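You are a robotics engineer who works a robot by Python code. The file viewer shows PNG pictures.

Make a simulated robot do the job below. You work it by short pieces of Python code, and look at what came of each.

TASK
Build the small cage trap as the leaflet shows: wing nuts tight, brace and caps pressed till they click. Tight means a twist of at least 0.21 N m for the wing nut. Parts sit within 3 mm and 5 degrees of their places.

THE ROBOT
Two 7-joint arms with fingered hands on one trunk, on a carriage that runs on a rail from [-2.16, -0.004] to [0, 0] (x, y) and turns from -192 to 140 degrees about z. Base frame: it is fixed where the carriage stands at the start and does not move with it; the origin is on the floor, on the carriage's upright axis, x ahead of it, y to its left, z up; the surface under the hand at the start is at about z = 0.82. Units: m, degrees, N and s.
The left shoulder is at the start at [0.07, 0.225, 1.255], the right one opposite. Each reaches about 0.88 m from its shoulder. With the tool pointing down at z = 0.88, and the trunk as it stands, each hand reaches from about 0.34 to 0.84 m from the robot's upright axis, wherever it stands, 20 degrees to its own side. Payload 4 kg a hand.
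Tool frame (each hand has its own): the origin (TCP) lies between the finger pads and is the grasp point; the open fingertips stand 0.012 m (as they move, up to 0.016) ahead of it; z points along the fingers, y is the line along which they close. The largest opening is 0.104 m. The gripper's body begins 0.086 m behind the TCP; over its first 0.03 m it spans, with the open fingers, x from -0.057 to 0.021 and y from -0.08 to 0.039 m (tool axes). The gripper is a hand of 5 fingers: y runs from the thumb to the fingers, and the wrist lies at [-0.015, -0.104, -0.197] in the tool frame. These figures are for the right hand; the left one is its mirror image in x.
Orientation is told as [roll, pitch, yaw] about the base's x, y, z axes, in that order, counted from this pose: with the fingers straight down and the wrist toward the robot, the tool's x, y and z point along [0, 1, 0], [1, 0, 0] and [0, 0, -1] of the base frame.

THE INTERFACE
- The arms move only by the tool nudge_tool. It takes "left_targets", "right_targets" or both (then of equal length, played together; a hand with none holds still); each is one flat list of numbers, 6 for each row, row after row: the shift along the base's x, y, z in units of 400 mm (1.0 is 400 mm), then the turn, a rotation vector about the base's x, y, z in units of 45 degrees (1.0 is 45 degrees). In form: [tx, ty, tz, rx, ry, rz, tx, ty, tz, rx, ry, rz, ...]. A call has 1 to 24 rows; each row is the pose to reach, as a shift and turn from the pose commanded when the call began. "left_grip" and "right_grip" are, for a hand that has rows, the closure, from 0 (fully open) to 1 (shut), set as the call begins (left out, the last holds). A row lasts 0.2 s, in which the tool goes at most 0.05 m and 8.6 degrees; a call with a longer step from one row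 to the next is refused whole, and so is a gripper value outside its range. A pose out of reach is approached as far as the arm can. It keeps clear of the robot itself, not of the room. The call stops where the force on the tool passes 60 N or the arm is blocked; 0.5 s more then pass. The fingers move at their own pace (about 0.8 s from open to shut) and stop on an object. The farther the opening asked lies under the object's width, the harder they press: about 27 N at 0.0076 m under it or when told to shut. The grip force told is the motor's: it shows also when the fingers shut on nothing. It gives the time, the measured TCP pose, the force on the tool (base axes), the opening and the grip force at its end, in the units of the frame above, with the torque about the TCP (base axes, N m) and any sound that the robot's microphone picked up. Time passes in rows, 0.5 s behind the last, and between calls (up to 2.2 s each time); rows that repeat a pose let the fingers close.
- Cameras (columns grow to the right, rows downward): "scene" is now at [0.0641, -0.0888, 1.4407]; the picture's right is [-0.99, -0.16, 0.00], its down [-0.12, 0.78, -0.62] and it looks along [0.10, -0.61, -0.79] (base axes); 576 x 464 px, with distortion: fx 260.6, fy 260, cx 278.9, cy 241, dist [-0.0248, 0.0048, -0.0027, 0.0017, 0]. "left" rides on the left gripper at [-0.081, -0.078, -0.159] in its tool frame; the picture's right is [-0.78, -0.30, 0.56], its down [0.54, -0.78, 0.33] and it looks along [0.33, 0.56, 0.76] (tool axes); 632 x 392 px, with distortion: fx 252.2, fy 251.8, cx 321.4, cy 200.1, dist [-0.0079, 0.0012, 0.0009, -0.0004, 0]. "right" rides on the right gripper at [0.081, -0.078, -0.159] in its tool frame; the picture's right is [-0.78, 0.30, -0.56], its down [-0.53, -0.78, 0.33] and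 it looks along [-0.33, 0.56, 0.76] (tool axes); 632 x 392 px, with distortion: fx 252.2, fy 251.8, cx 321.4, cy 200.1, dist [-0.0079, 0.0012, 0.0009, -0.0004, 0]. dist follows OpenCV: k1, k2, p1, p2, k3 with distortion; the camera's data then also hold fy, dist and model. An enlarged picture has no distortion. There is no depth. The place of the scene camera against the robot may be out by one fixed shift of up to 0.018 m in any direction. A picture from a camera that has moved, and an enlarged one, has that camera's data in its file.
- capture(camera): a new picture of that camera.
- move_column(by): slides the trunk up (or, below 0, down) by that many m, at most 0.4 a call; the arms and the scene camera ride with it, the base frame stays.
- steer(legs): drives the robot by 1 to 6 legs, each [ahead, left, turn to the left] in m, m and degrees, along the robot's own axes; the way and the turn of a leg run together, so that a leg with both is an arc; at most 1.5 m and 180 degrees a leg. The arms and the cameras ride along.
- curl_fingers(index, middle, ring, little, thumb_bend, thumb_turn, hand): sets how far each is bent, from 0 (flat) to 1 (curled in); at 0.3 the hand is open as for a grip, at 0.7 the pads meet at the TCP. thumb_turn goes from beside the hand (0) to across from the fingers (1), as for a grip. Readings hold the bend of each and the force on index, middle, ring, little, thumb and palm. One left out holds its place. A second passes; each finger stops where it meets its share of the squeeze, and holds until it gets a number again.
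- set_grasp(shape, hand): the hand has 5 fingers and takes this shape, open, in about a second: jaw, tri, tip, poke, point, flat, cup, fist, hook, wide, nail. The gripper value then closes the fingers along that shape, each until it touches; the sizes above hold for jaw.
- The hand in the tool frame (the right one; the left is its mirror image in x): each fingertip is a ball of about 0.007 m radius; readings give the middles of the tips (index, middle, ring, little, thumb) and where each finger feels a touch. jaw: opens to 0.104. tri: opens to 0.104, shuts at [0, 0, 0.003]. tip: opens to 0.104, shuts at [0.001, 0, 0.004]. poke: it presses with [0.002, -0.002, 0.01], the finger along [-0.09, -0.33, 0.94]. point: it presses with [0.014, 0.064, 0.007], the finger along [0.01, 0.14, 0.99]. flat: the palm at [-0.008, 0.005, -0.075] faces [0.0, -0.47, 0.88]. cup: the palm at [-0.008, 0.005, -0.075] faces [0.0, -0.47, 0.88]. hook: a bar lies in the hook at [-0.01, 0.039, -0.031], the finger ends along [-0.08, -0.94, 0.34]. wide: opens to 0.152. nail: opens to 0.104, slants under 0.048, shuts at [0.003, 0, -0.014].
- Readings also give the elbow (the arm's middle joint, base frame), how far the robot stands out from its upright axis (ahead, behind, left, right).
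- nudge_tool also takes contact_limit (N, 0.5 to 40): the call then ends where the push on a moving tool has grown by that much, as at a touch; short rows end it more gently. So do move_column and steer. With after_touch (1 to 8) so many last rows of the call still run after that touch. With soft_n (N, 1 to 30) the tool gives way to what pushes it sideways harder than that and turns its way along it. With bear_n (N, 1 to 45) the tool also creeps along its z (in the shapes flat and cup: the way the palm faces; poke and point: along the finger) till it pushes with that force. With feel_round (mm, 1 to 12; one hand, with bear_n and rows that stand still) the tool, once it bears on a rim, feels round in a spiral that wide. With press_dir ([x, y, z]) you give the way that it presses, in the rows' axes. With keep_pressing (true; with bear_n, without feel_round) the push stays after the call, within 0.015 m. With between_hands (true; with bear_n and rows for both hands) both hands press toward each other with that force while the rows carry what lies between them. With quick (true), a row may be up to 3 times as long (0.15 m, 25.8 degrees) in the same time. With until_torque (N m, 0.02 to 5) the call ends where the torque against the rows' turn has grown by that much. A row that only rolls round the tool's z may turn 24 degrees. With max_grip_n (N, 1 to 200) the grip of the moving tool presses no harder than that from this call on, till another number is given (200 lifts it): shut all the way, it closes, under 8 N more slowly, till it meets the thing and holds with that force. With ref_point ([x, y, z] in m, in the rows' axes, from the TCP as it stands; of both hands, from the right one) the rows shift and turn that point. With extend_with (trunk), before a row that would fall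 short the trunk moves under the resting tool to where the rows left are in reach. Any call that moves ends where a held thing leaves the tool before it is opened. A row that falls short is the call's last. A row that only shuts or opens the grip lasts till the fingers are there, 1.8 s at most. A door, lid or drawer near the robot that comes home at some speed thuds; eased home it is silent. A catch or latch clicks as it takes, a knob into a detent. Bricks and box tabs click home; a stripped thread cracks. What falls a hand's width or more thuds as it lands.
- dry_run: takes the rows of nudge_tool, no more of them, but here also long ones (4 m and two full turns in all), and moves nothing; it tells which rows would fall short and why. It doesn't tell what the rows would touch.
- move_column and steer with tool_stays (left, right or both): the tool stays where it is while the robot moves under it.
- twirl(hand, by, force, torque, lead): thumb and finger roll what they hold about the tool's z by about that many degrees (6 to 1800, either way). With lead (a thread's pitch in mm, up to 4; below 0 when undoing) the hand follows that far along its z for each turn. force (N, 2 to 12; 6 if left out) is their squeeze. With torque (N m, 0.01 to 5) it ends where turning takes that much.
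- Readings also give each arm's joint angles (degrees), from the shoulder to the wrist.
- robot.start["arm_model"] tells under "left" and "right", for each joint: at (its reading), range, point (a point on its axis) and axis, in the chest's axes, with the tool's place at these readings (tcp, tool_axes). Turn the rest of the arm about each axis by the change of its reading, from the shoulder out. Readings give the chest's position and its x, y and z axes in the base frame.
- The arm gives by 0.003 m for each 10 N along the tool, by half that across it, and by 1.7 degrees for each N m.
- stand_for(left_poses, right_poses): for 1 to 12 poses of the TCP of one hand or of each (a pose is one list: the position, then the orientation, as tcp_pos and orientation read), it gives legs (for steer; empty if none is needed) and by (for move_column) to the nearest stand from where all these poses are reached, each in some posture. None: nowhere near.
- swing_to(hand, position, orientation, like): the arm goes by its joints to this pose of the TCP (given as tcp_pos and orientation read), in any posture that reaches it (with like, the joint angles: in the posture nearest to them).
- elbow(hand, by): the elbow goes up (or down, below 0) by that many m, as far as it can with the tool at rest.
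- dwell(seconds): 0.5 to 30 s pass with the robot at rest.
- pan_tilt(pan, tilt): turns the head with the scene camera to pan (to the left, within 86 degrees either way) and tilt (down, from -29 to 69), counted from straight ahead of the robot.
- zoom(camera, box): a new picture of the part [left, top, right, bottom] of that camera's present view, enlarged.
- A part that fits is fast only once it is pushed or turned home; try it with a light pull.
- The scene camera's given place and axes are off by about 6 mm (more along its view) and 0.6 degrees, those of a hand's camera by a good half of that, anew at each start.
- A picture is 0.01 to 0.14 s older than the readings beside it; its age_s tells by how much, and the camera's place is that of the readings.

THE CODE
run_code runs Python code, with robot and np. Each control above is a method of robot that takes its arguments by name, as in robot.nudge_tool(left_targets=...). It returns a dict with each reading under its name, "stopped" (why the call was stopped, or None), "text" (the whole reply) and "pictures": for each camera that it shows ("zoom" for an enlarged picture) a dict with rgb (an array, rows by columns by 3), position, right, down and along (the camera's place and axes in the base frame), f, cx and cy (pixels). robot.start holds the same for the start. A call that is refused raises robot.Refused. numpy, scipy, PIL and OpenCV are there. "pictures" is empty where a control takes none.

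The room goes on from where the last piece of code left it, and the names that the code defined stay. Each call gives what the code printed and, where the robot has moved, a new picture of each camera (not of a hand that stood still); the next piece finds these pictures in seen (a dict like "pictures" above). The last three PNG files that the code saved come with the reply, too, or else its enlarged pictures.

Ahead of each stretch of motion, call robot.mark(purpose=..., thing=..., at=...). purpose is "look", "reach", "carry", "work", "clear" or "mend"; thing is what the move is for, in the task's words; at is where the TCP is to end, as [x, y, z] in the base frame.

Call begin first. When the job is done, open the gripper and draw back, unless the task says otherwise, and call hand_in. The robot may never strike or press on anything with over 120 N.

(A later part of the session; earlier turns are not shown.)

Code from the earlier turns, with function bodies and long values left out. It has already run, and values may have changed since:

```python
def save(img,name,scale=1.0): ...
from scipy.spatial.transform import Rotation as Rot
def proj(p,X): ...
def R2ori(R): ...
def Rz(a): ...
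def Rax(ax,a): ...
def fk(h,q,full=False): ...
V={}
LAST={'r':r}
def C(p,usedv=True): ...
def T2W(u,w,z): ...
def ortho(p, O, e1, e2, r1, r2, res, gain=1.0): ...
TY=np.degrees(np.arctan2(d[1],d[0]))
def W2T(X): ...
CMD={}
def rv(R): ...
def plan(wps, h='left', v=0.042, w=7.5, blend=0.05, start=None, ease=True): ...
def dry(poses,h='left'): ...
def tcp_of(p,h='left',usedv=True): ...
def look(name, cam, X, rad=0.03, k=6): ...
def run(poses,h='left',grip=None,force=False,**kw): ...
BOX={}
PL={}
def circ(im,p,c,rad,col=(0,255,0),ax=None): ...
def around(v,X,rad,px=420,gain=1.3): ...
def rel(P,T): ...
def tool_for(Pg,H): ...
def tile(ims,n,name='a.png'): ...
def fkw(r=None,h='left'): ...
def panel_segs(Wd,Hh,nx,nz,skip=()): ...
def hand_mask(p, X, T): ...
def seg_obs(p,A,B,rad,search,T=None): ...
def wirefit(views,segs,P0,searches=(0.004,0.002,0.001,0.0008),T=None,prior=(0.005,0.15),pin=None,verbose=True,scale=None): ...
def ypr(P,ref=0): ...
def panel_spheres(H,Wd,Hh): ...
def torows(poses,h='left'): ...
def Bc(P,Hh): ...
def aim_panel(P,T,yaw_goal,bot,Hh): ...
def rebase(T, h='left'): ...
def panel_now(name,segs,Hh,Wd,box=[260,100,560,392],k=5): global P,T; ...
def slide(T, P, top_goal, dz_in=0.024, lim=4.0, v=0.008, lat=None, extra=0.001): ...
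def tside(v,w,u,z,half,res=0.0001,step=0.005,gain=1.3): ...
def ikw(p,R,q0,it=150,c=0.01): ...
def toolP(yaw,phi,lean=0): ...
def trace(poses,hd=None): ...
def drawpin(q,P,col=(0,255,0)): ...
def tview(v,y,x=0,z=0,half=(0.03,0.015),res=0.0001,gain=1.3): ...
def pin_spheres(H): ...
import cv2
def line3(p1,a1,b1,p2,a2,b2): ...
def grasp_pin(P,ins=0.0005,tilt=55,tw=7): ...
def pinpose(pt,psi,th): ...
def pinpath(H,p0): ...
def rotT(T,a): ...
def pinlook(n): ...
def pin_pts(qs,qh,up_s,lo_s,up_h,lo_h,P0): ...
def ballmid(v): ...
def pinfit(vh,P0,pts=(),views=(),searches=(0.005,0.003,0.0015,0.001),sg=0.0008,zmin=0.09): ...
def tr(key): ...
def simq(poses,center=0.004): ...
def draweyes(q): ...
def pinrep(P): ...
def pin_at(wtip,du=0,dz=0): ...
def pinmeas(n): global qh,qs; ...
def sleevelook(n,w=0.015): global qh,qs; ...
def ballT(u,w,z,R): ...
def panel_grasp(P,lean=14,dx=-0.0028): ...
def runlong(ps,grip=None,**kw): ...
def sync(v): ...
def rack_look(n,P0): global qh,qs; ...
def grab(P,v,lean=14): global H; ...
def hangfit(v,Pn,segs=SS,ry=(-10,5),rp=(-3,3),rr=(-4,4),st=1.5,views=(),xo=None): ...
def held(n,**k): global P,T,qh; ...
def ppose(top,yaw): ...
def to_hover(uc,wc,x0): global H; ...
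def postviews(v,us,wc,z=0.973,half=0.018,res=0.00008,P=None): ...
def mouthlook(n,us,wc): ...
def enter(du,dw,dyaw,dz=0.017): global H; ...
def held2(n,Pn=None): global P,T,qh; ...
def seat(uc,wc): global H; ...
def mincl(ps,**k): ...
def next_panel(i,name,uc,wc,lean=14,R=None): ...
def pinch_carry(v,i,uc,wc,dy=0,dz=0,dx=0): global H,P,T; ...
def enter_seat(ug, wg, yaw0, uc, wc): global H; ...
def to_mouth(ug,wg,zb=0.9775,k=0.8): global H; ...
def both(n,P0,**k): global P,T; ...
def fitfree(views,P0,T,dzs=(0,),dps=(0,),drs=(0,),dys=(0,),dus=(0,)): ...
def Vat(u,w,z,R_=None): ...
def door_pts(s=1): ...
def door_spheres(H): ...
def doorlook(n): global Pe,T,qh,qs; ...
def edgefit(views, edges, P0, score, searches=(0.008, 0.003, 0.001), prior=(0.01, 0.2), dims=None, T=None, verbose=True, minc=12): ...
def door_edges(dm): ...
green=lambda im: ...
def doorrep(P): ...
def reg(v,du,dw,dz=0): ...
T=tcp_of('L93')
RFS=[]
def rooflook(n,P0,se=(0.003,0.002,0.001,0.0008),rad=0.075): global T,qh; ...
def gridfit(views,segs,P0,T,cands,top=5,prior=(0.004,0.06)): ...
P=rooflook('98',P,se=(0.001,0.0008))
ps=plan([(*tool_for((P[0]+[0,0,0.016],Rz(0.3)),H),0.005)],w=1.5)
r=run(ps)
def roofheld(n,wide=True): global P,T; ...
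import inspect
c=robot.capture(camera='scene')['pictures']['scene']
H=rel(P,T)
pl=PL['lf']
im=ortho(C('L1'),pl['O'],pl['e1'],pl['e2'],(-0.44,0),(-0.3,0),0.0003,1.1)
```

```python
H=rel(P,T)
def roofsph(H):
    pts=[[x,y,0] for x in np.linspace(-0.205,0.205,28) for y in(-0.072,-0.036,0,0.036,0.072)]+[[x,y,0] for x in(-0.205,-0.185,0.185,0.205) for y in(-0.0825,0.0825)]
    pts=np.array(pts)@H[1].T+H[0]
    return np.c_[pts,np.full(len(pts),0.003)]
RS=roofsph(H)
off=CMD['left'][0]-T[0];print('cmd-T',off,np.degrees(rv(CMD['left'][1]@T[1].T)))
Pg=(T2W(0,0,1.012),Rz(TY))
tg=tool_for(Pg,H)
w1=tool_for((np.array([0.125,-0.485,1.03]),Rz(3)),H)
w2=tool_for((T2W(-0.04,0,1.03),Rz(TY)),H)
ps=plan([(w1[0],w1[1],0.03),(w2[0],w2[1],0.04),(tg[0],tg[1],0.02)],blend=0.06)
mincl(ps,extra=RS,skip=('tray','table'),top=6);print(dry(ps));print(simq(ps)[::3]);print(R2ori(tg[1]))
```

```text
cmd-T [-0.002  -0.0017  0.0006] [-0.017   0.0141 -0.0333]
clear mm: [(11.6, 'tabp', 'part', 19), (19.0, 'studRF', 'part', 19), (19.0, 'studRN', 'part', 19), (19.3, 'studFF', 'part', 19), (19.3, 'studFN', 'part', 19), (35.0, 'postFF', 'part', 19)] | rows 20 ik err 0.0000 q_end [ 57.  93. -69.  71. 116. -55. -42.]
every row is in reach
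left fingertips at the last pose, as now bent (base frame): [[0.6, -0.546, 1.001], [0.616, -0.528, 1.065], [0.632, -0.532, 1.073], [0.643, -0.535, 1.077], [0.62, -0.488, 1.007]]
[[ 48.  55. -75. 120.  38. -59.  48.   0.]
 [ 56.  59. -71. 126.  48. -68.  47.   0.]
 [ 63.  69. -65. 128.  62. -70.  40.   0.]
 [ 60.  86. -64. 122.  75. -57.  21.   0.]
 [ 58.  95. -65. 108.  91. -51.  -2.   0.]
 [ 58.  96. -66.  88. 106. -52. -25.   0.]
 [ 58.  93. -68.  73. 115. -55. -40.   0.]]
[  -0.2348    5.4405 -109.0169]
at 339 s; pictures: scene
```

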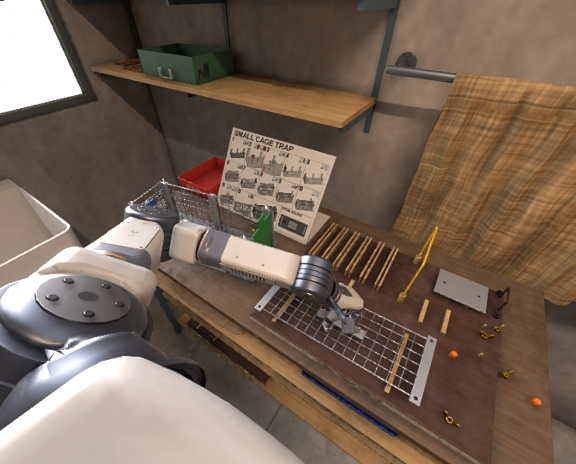

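```python
Pg=(T2W(0,0,1.014),Rz(TY));tg=tool_for(Pg,H)
ps=plan([(w1[0],w1[1],0.028),(w2[0],w2[1],0.036),(tg[0],tg[1],0.018)],blend=0.06)
r=LAST['r'];Q=np.array(r['chest axes']).T;c=np.array(r['chest position']);md=9
for (p,R),q in zip(ps,simq(ps)):
    J=fk('left',q[:7],True)[2]@Q.T+c;F=np.array([J[3]+(J[5]-J[3])*t for t in np.linspace(0,1,9)]);S=p+RS[:,:3]@R.T
    md=min(md,np.linalg.norm(F[:,None]-S[None],axis=2).min())
print('roof to forearm axis',md,len(ps))
if md>0.09 and mincl(ps,extra=RS,skip=('tray','table'))>8:
    robot.mark(purpose='carry',thing='roof',at=list(map(float,tg[0])))
    runlong(ps)
    roofheld('101');print(W2T(P[0]),ypr(P,TY))
```

```text
roof to forearm axis 0.19071946390578498 22
clear mm: [(13.5, 'tabp', 'part', 21), (21.0, 'studRF', 'part', 21), (21.0, 'studRN', 'part', 21), (21.3, 'studFF', 'part', 21)] | rows 22 ik err 0.0000 q_end [ 57.  93. -69.  71. 116. -55. -42.]
t 344.0 stop: None | p [0.6092, -0.521, 1.0078] o [-0.2, 5.4, -109.2] F [-0.1, 0.2, -3.6] T [-0.02, 0.01, 0.01] w 0.0471 gf 11.9 ff [13.8, 0.0, 0.1, 0.0, 13.9, 0.0] q [56.3, 93.2, -67.5, 71.3, 116.5, -55.0, -42.2] cz 1.2613 | left joints allow a turn about the tool's z of: [60.0, -190.0]
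   meas-cmd mm [ 1.1  0.1 -0.9] deg [-0.05 -0.02 -0.19]
wirefit n 85 inl 65 med mm 0.12 sd [0.06 0.08 0.11 0.08 0.07 0.04] 
wirefit n 85 inl 67 med mm 0.12 sd [0.06 0.08 0.11 0.08 0.07 0.04] 
roof [ 0.6075 -0.5218  1.0129] [11.51  0.94  0.45] tcp [ 0.608  -0.5219  1.0073] [ 0.6077 -0.5211  1.0082] balls in roof mm [array([-13.6, -23.4, -12.1]), array([18.8, 28.4, -5.6])]
in tool [-0.0005 -0.0005 -0.0056] turned deg [ 0.2837  0.9891 -0.1817]
[-0.0003 -0.001   1.0129] [-0.37  0.94  0.45]
at 344 s; pictures: scene, left, a.png
```

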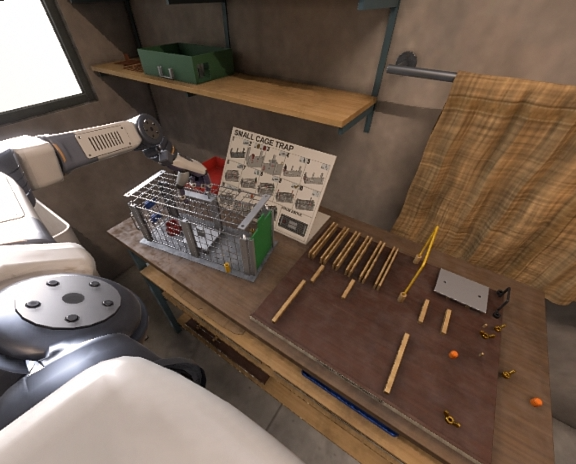

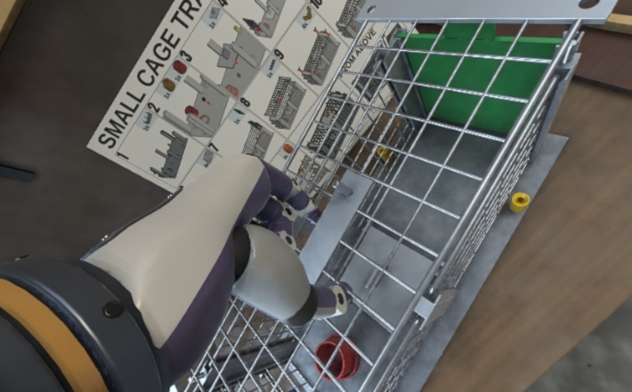

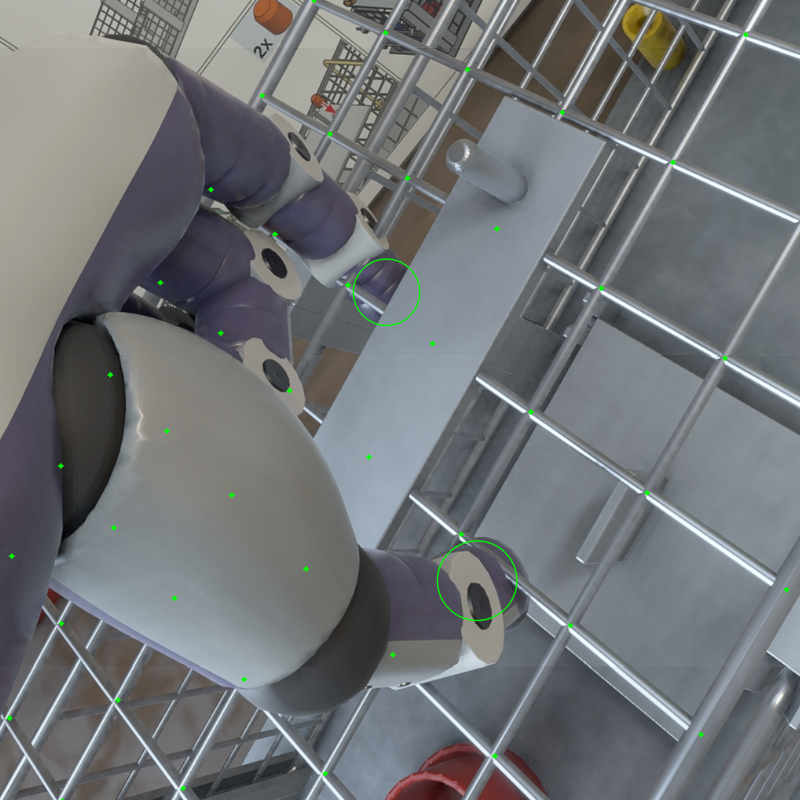

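```python
H=rel(P,T)
cor=[(-0.195,0.072),(-0.195,-0.072),(0.195,0.072),(0.195,-0.072)]
look('S101','scene',[T2W(u,w,z) for u,w in cor for z in(0.96,1.02)],0.025,6)
look('L101w','left',[T2W(u,w,z) for u,w in cor[:2]+[(0.05,0.072)] for z in(0.96,1.02)],0.025,5)
def corners(v,P,cs=cor,rad=0.04,px=600):
    ims=[]
    for u,w in cs:
        q=around(v,T2W(u,w,0.995),rad,px,1.2)
        circ(q,P[0]+P[1]@np.array([u,w,0.002]),0.00375,col=(0,255,0)) if 0 else None
        for X,col in((P[0]+P[1]@np.array([u,w,0.002]),(0,255,0)),(T2W(u,w,0.987),(255,0,0)),(T2W(u,w,0.973),(255,255,0))):
            a,b=proj(q,X)[0];cv2.circle(q['rgb'],(int(a*16),int(b*16)),40,col,-1,cv2.LINE_AA,4)
        ims.append(q['rgb'])
    return ims
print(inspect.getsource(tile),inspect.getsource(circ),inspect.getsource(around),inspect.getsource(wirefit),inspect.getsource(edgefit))
tile(corners('S101',P),2,'a.png');tile(corners('L101w',P,cor[:2]),2,'b.png')
```

```text
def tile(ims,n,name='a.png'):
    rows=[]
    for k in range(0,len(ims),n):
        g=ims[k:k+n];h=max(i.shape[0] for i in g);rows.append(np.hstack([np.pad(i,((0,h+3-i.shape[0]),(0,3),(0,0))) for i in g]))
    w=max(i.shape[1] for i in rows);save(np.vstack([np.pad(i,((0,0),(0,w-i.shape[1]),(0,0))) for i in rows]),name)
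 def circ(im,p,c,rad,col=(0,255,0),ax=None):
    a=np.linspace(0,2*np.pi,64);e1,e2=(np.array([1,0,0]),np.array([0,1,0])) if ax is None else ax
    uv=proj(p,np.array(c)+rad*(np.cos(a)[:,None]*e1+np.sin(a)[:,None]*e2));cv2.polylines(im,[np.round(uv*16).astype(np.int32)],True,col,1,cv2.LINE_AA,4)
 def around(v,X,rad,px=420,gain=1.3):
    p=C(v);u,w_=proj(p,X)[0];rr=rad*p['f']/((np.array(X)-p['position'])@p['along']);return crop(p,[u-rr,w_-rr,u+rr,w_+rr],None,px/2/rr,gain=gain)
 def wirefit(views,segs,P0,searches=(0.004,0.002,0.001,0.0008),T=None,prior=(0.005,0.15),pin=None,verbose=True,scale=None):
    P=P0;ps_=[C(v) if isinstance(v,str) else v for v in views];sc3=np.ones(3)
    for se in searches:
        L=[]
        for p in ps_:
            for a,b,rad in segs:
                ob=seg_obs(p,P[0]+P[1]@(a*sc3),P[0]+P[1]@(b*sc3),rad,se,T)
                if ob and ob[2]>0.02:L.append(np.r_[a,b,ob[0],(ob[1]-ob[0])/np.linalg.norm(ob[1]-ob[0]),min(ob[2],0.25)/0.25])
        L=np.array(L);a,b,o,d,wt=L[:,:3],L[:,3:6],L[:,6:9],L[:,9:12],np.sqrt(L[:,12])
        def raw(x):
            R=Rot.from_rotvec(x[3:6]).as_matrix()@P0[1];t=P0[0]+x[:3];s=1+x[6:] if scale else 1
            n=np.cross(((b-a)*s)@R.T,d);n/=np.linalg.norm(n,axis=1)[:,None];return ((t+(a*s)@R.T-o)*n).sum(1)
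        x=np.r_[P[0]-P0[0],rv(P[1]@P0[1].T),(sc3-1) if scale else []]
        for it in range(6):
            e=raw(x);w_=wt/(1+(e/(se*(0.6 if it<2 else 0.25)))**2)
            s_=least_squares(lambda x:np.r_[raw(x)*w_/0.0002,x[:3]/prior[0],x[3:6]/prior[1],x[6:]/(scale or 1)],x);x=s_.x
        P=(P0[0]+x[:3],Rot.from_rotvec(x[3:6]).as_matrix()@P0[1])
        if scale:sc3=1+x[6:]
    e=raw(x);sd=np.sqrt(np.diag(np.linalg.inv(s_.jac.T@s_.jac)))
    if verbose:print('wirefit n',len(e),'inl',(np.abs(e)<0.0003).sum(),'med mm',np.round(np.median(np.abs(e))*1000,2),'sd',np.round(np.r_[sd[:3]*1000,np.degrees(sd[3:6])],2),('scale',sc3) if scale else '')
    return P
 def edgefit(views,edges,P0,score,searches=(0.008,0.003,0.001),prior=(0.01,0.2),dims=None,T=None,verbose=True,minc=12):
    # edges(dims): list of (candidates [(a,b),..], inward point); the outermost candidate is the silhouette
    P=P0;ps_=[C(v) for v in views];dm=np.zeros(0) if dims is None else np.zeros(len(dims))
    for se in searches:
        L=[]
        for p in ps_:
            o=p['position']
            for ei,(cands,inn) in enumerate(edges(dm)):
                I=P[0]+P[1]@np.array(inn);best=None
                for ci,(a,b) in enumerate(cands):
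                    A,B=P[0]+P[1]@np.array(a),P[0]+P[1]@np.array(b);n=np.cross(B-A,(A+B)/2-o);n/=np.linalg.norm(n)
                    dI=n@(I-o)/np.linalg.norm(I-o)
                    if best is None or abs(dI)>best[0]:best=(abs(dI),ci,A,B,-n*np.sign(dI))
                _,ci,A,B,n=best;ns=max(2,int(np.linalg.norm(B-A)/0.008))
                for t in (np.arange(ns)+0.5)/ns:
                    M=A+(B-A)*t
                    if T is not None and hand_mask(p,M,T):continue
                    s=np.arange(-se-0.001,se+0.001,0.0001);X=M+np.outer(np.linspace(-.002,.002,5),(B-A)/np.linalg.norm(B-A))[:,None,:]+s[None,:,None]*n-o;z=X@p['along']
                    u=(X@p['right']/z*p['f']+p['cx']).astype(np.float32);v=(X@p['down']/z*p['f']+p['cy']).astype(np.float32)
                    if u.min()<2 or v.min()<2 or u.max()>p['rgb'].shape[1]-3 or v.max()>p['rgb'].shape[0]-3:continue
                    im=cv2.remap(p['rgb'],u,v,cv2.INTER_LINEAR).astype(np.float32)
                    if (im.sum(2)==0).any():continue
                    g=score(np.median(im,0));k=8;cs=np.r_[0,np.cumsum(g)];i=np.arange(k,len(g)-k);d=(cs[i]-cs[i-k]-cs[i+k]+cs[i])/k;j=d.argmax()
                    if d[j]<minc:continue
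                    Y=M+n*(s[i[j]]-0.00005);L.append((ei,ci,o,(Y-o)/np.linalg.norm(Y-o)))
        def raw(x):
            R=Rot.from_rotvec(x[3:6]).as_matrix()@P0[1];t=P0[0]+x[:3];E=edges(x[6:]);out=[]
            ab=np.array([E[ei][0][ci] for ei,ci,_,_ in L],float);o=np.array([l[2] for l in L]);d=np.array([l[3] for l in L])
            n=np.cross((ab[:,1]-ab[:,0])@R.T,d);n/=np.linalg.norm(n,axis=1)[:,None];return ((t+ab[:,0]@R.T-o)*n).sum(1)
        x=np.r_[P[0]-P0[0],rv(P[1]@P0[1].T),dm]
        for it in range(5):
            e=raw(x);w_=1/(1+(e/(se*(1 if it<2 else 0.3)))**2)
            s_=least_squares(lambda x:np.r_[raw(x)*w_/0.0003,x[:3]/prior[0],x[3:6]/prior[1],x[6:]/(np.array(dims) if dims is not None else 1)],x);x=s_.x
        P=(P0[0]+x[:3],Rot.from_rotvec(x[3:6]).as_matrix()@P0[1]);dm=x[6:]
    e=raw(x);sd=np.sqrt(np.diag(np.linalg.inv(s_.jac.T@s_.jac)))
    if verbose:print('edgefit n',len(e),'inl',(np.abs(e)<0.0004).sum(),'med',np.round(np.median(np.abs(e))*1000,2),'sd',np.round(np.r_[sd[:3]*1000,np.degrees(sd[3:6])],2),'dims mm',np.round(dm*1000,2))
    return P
at 344 s; pictures: a.png, b.png
```

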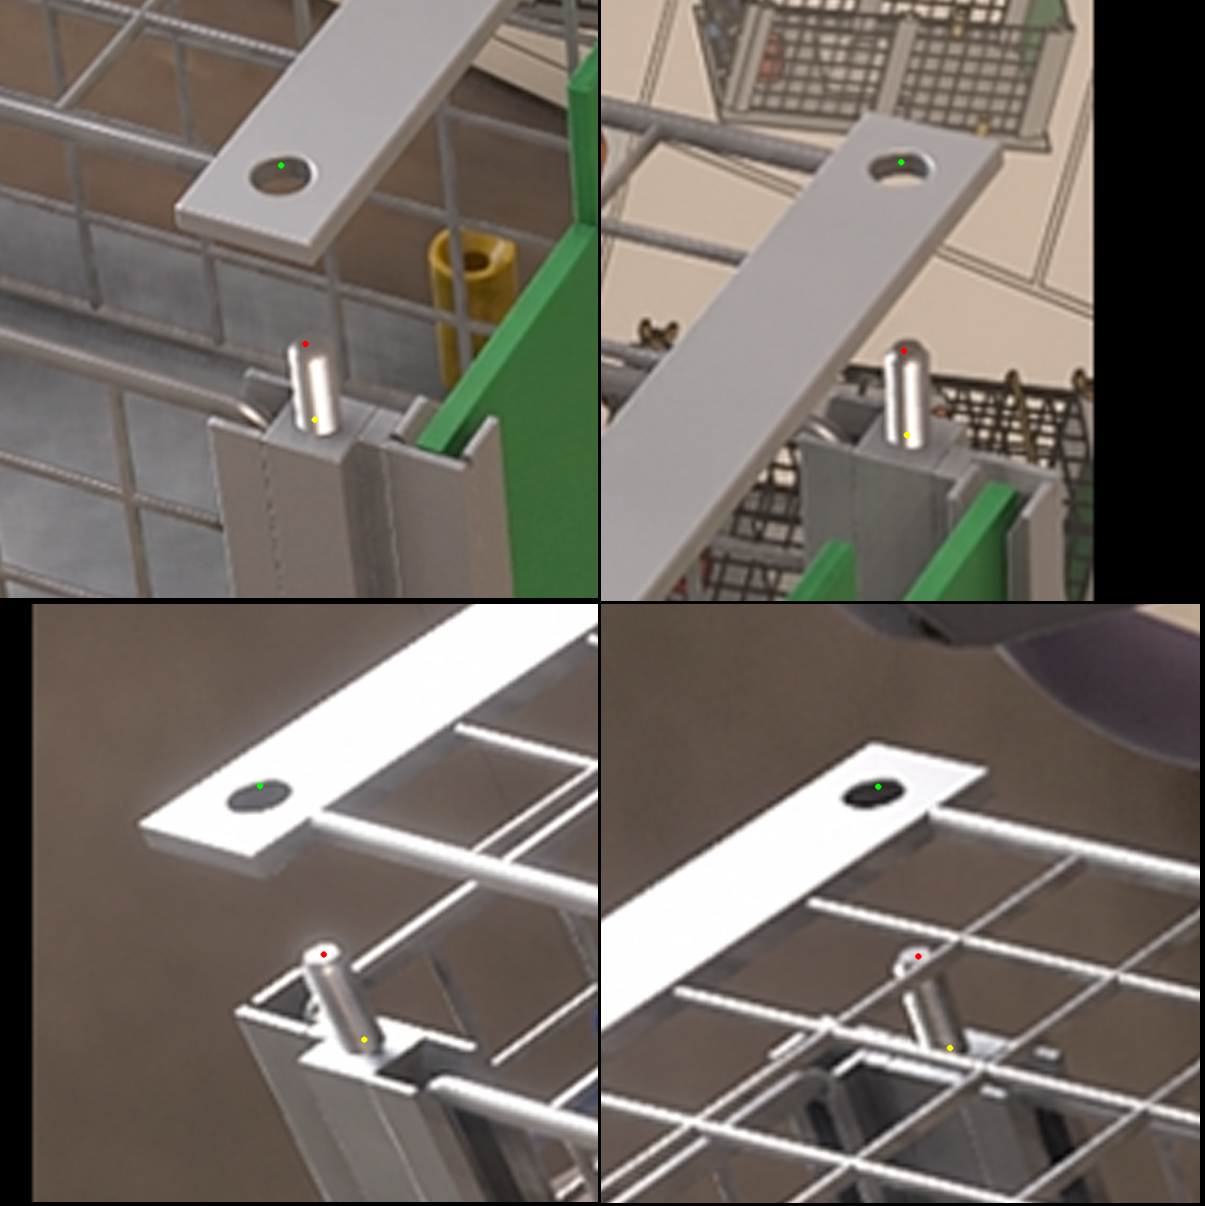

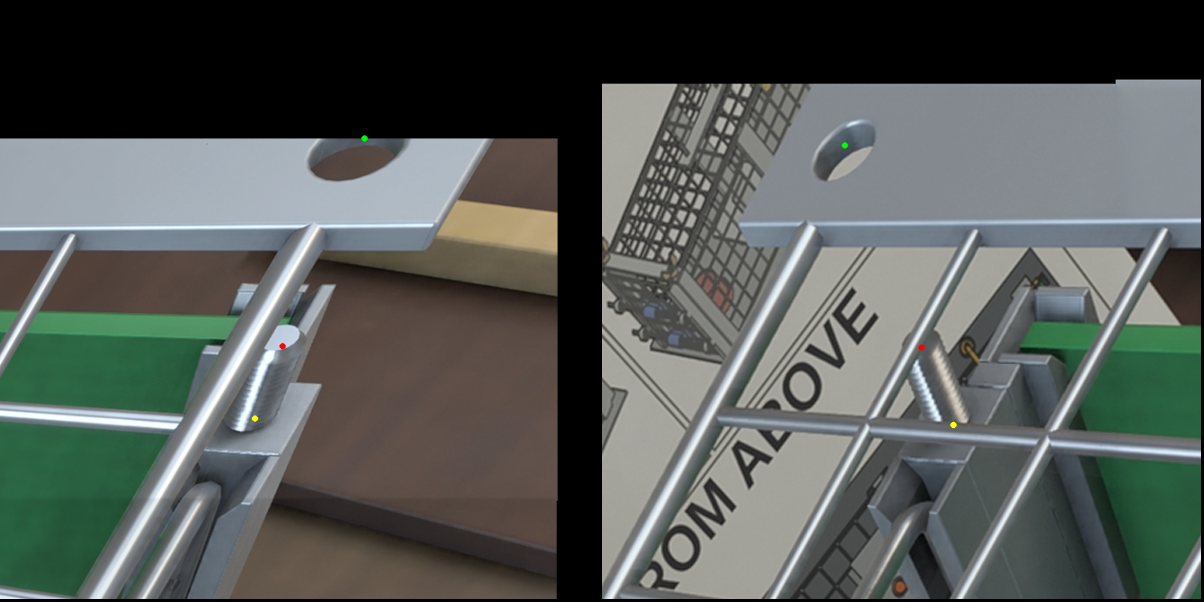

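```python
def delta(Pg,P,fr=1.0):
    Rd=Rot.from_rotvec(rv(Pg[1]@P[1].T)*fr).as_matrix()
    return CMD['left'][0]+(Pg[0]+Rd@(T[0]-P[0])-T[0]),Rd@CMD['left'][1]
Pg=(T2W(0,-0.0003,0.9945),Rz(TY))
tg=delta(Pg,P)
mid=(tg[0]+[0,0,0.011],tg[1])
ps=plan([(mid[0],mid[1],0.006),(tg[0],tg[1],0.006)],blend=0.004)
print(len(ps));run(ps,contact_limit=3)
roofheld('102');print(W2T(P[0]),ypr(P,TY))
look('S102','scene',[T2W(u,w,z) for u,w in cor for z in(0.96,1.02)],0.025,6)
look('L102w','left',[T2W(u,w,z) for u,w in cor[:2]+[(0.05,0.072)] for z in(0.96,1.02)],0.025,5)
def corners(v,P,cs=cor,rad=0.022,px=600,z=0.986):
    ims=[];QQ[v]=[]
    for u,w in cs:
        q=around(v,T2W(u,w,z),rad,px,1.2);QQ[v].append(q)
        for X,col in((P[0]+P[1]@np.array([u,w,0.002]),(0,255,0)),(T2W(u,w,0.987),(255,0,0)),(T2W(u,w,0.973),(255,255,0))):
            a,b=proj(q,X)[0];cv2.circle(q['rgb'],(int(a*16),int(b*16)),40,col,-1,cv2.LINE_AA,4)
        ims.append(q['rgb'])
    return ims
QQ={}
tile(corners('S102',P),2,'a.png');tile(corners('L102w',P,cor[:2]),2,'b.png')
```

```text
5
t 345.4 stop: None | p [0.6092, -0.519, 0.9898] o [0.5, 5.6, -108.6] F [0.1, -1.1, -3.1] T [0.01, -0.03, 0.0] w 0.0469 gf 12.0 ff [14.2, 0.0, 0.0, 0.0, 14.1, 0.1] q [54.8, 93.1, -68.9, 71.8, 116.9, -51.7, -42.3] cz 1.2613 | left joints allow a turn about the tool's z of: [60.0, -190.0]
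   meas-cmd mm [ 0.9  1.4 -0.4] deg [ 0.17  0.26 -0.03]
wirefit n 85 inl 67 med mm 0.12 sd [0.06 0.08 0.12 0.09 0.07 0.04] 
wirefit n 85 inl 70 med mm 0.1 sd [0.06 0.08 0.12 0.08 0.07 0.04] 
roof [ 0.6078 -0.5206  0.9968] [12.3   0.76  0.42] tcp [ 0.6085 -0.5208  0.9911] [ 0.6087 -0.5203  0.9919] balls in roof mm [array([-13.4, -23.5, -12.1]), array([18.7, 28.8, -4.8])]
in tool [-0.0006 -0.0005 -0.0056] turned deg [0.0726 0.5549 0.1569]
[0.0002 0.0001 0.9968] [0.41 0.76 0.42]
at 345 s; pictures: scene, left, a.png, b.png
```

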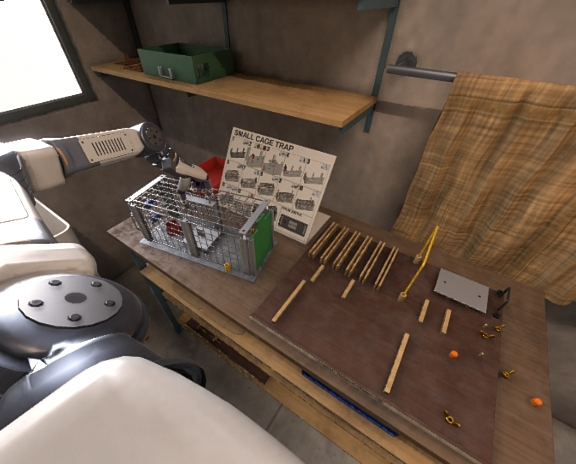

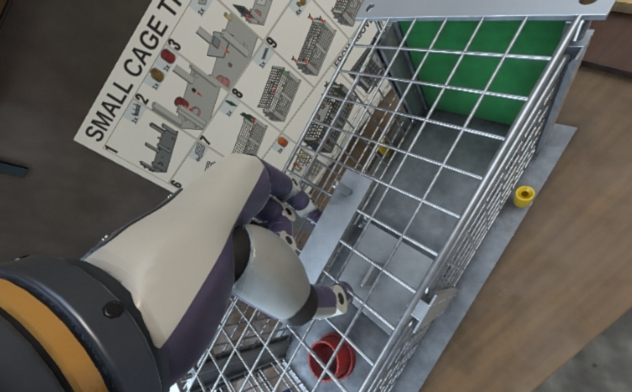

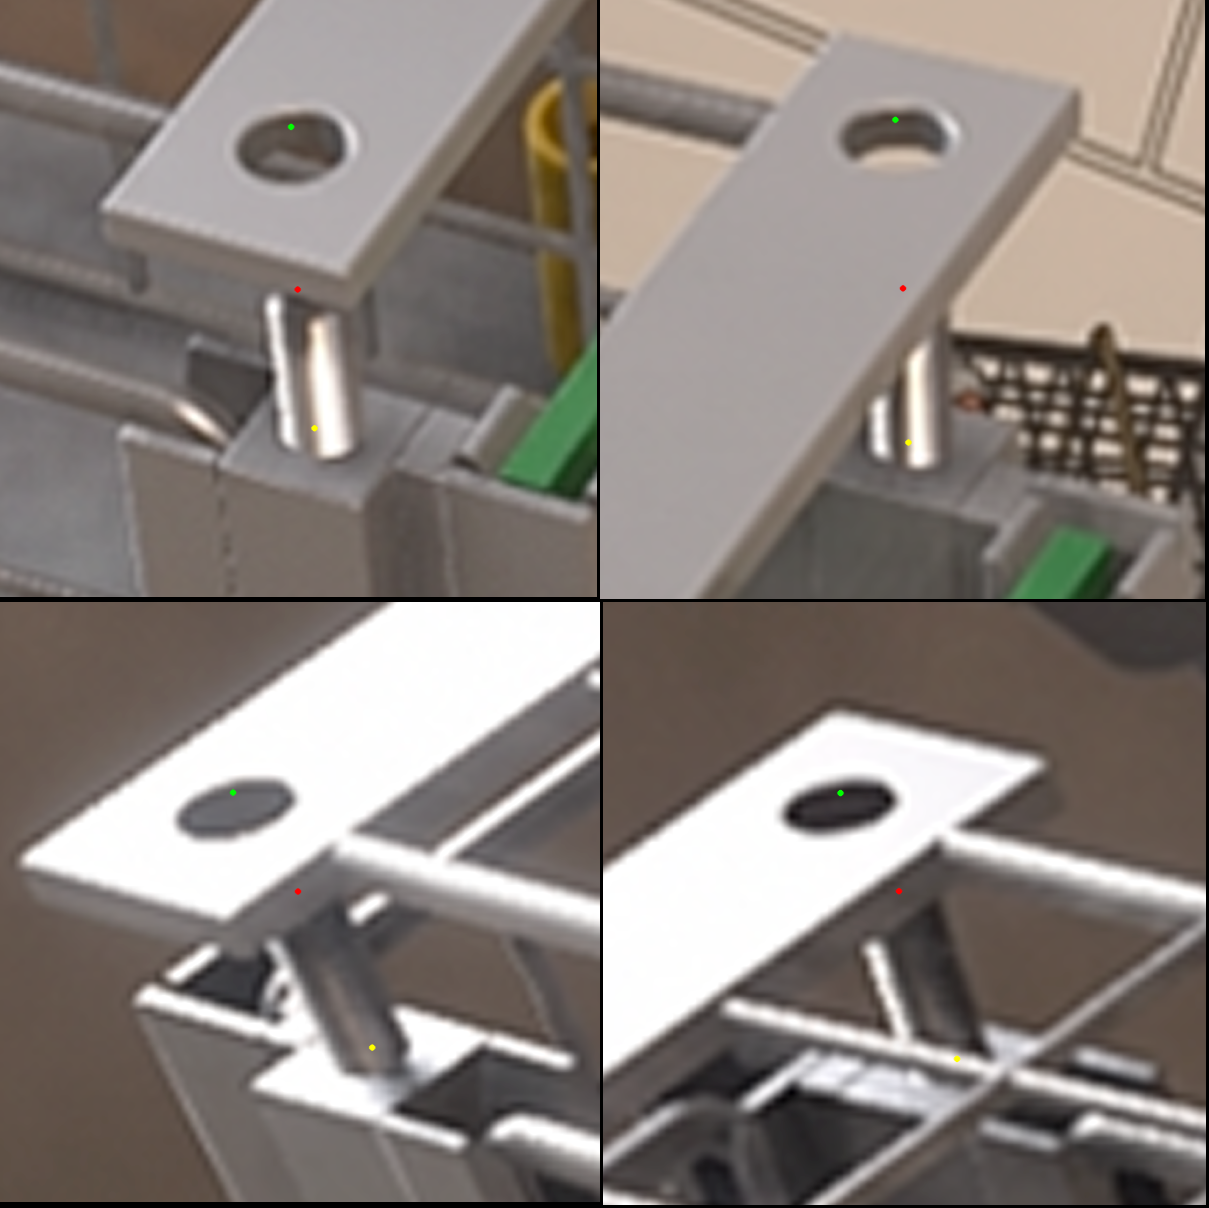

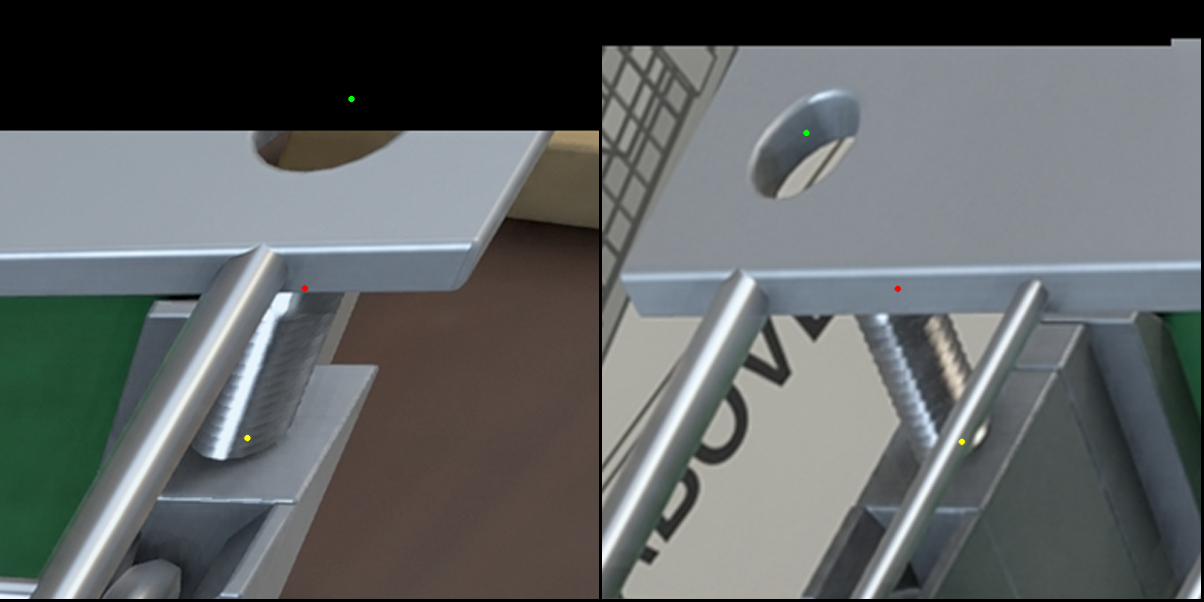

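```python
H=rel(P,T)
Pg=(T2W(-0.0002,0.0001,0.9958),Rz(TY+0.03)@Rax([0,1,0],0.5)@Rax([1,0,0],0.3))
tg=delta(Pg,P)
ps=[(tg[0]+[0,0,dz],tg[1]) for dz in(0,-0.001,-0.003,-0.006,-0.009,-0.012,-0.015,-0.018,-0.0205)]
robot.mark(purpose='carry',thing='roof',at=list(map(float,ps[-1][0])))
run(ps,contact_limit=3)
roofheld('103');print(W2T(P[0]),ypr(P,TY))
look('S103','scene',[T2W(u,w,z) for u,w in cor for z in(0.96,1.02)],0.025,6)
tile(corners('S103',P),2,'a.png')
```

```text
t 347.5 stop: None | p [0.6086, -0.5208, 0.9682] o [0.8, 6.0, -109.0] F [-0.2, 0.1, -1.8] T [-0.06, 0.01, 0.0] w 0.0467 gf 12.0 ff [14.2, 0.0, 0.0, 0.1, 14.3, 0.0] q [53.2, 91.9, -70.3, 70.9, 118.2, -49.3, -44.2] cz 1.2613 | left joints allow a turn about the tool's z of: [60.0, -190.0]
   meas-cmd mm [ 0.7 -0.3 -0.6] deg [ 0.51  0.13 -0.07]
wirefit n 85 inl 60 med mm 0.17 sd [0.07 0.11 0.19 0.12 0.12 0.06] 
wirefit n 85 inl 60 med mm 0.19 sd [0.07 0.11 0.19 0.11 0.12 0.06] 
roof [ 0.6077 -0.5211  0.9744] [12.14  0.23  1.15] tcp [ 0.6088 -0.5212  0.969 ] [ 0.6079 -0.5206  0.9705] balls in roof mm [array([-13.2, -23.5, -11.6]), array([19.2, 28.5, -4.8])]
in tool [-0.001  -0.0003 -0.0054] turned deg [ 0.5149 -0.0225  0.417 ]
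[ 0.0001 -0.0003  0.9744] [0.26 0.23 1.15]
at 348 s; pictures: scene, left, a.png
```

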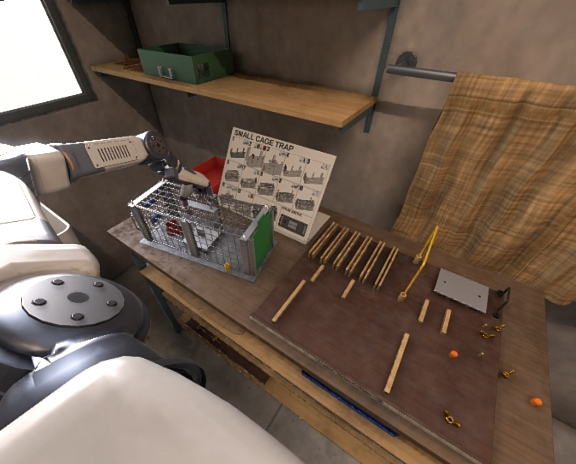

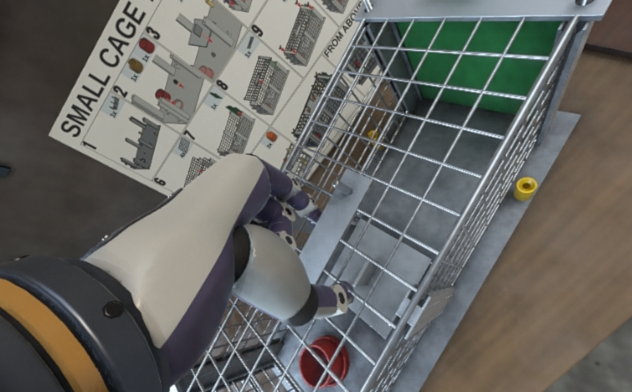

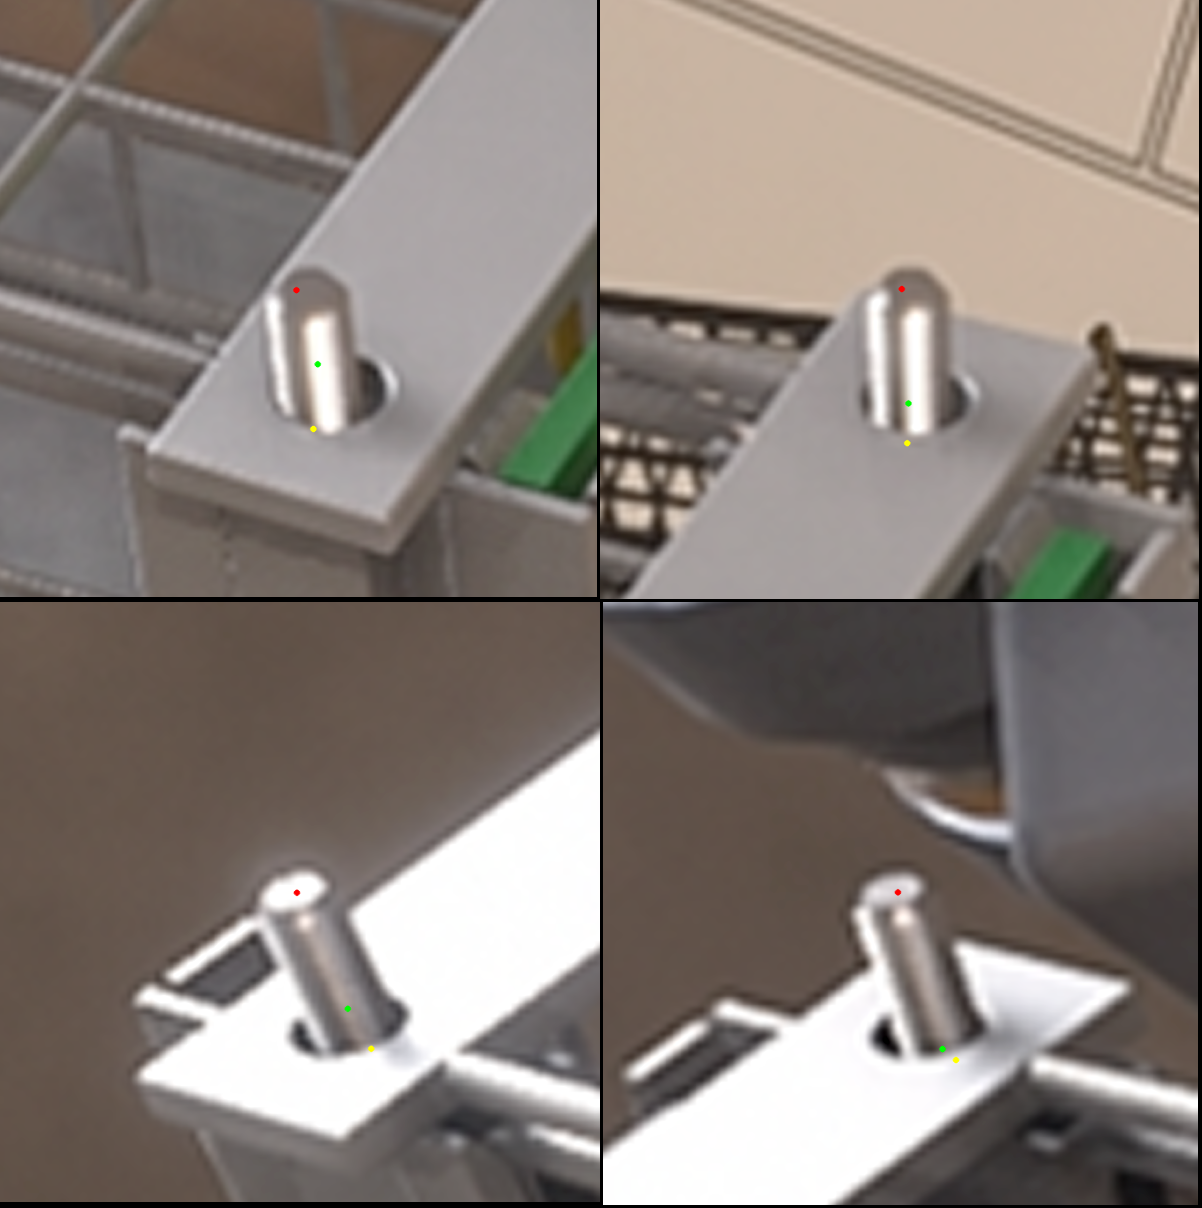

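```python
NUT={1:np.array([-0.242,-0.702,0.836]),2:np.array([-0.218,-0.662,0.836]),3:np.array([-0.270,-0.589,0.828]),4:np.array([-0.175,-0.418,0.836])}
look('S103n','scene',list(NUT.values()),0.04,6)
ims=[around('S103n',X,0.035,400)['rgb'] for X in NUT.values()]
for v in ['R1','R2','L15m','S1','S2','S4']:
    for k,X in NUT.items():
        try:
            q=around(v,X,0.035,400)
            if (q['rgb'].sum(2)>0).mean()>0.5:
                cv2.putText(q['rgb'],v+' %d'%k,(5,20),0,0.7,(0,255,0),2);ims.append(q['rgb'])
        except Exception as e:pass
print(len(ims));tile(ims[:16],4,'a.png')
if len(ims)>16:tile(ims[16:],4,'b.png')
im=ortho(C('L1'),pl['O'],pl['e1'],pl['e2'],(-0.125,-0.085),(-0.185,-0.16),0.00005,1.1);save(im,'c.png')
```

```text
23
at 348 s; pictures: a.png, b.png, c.png
```

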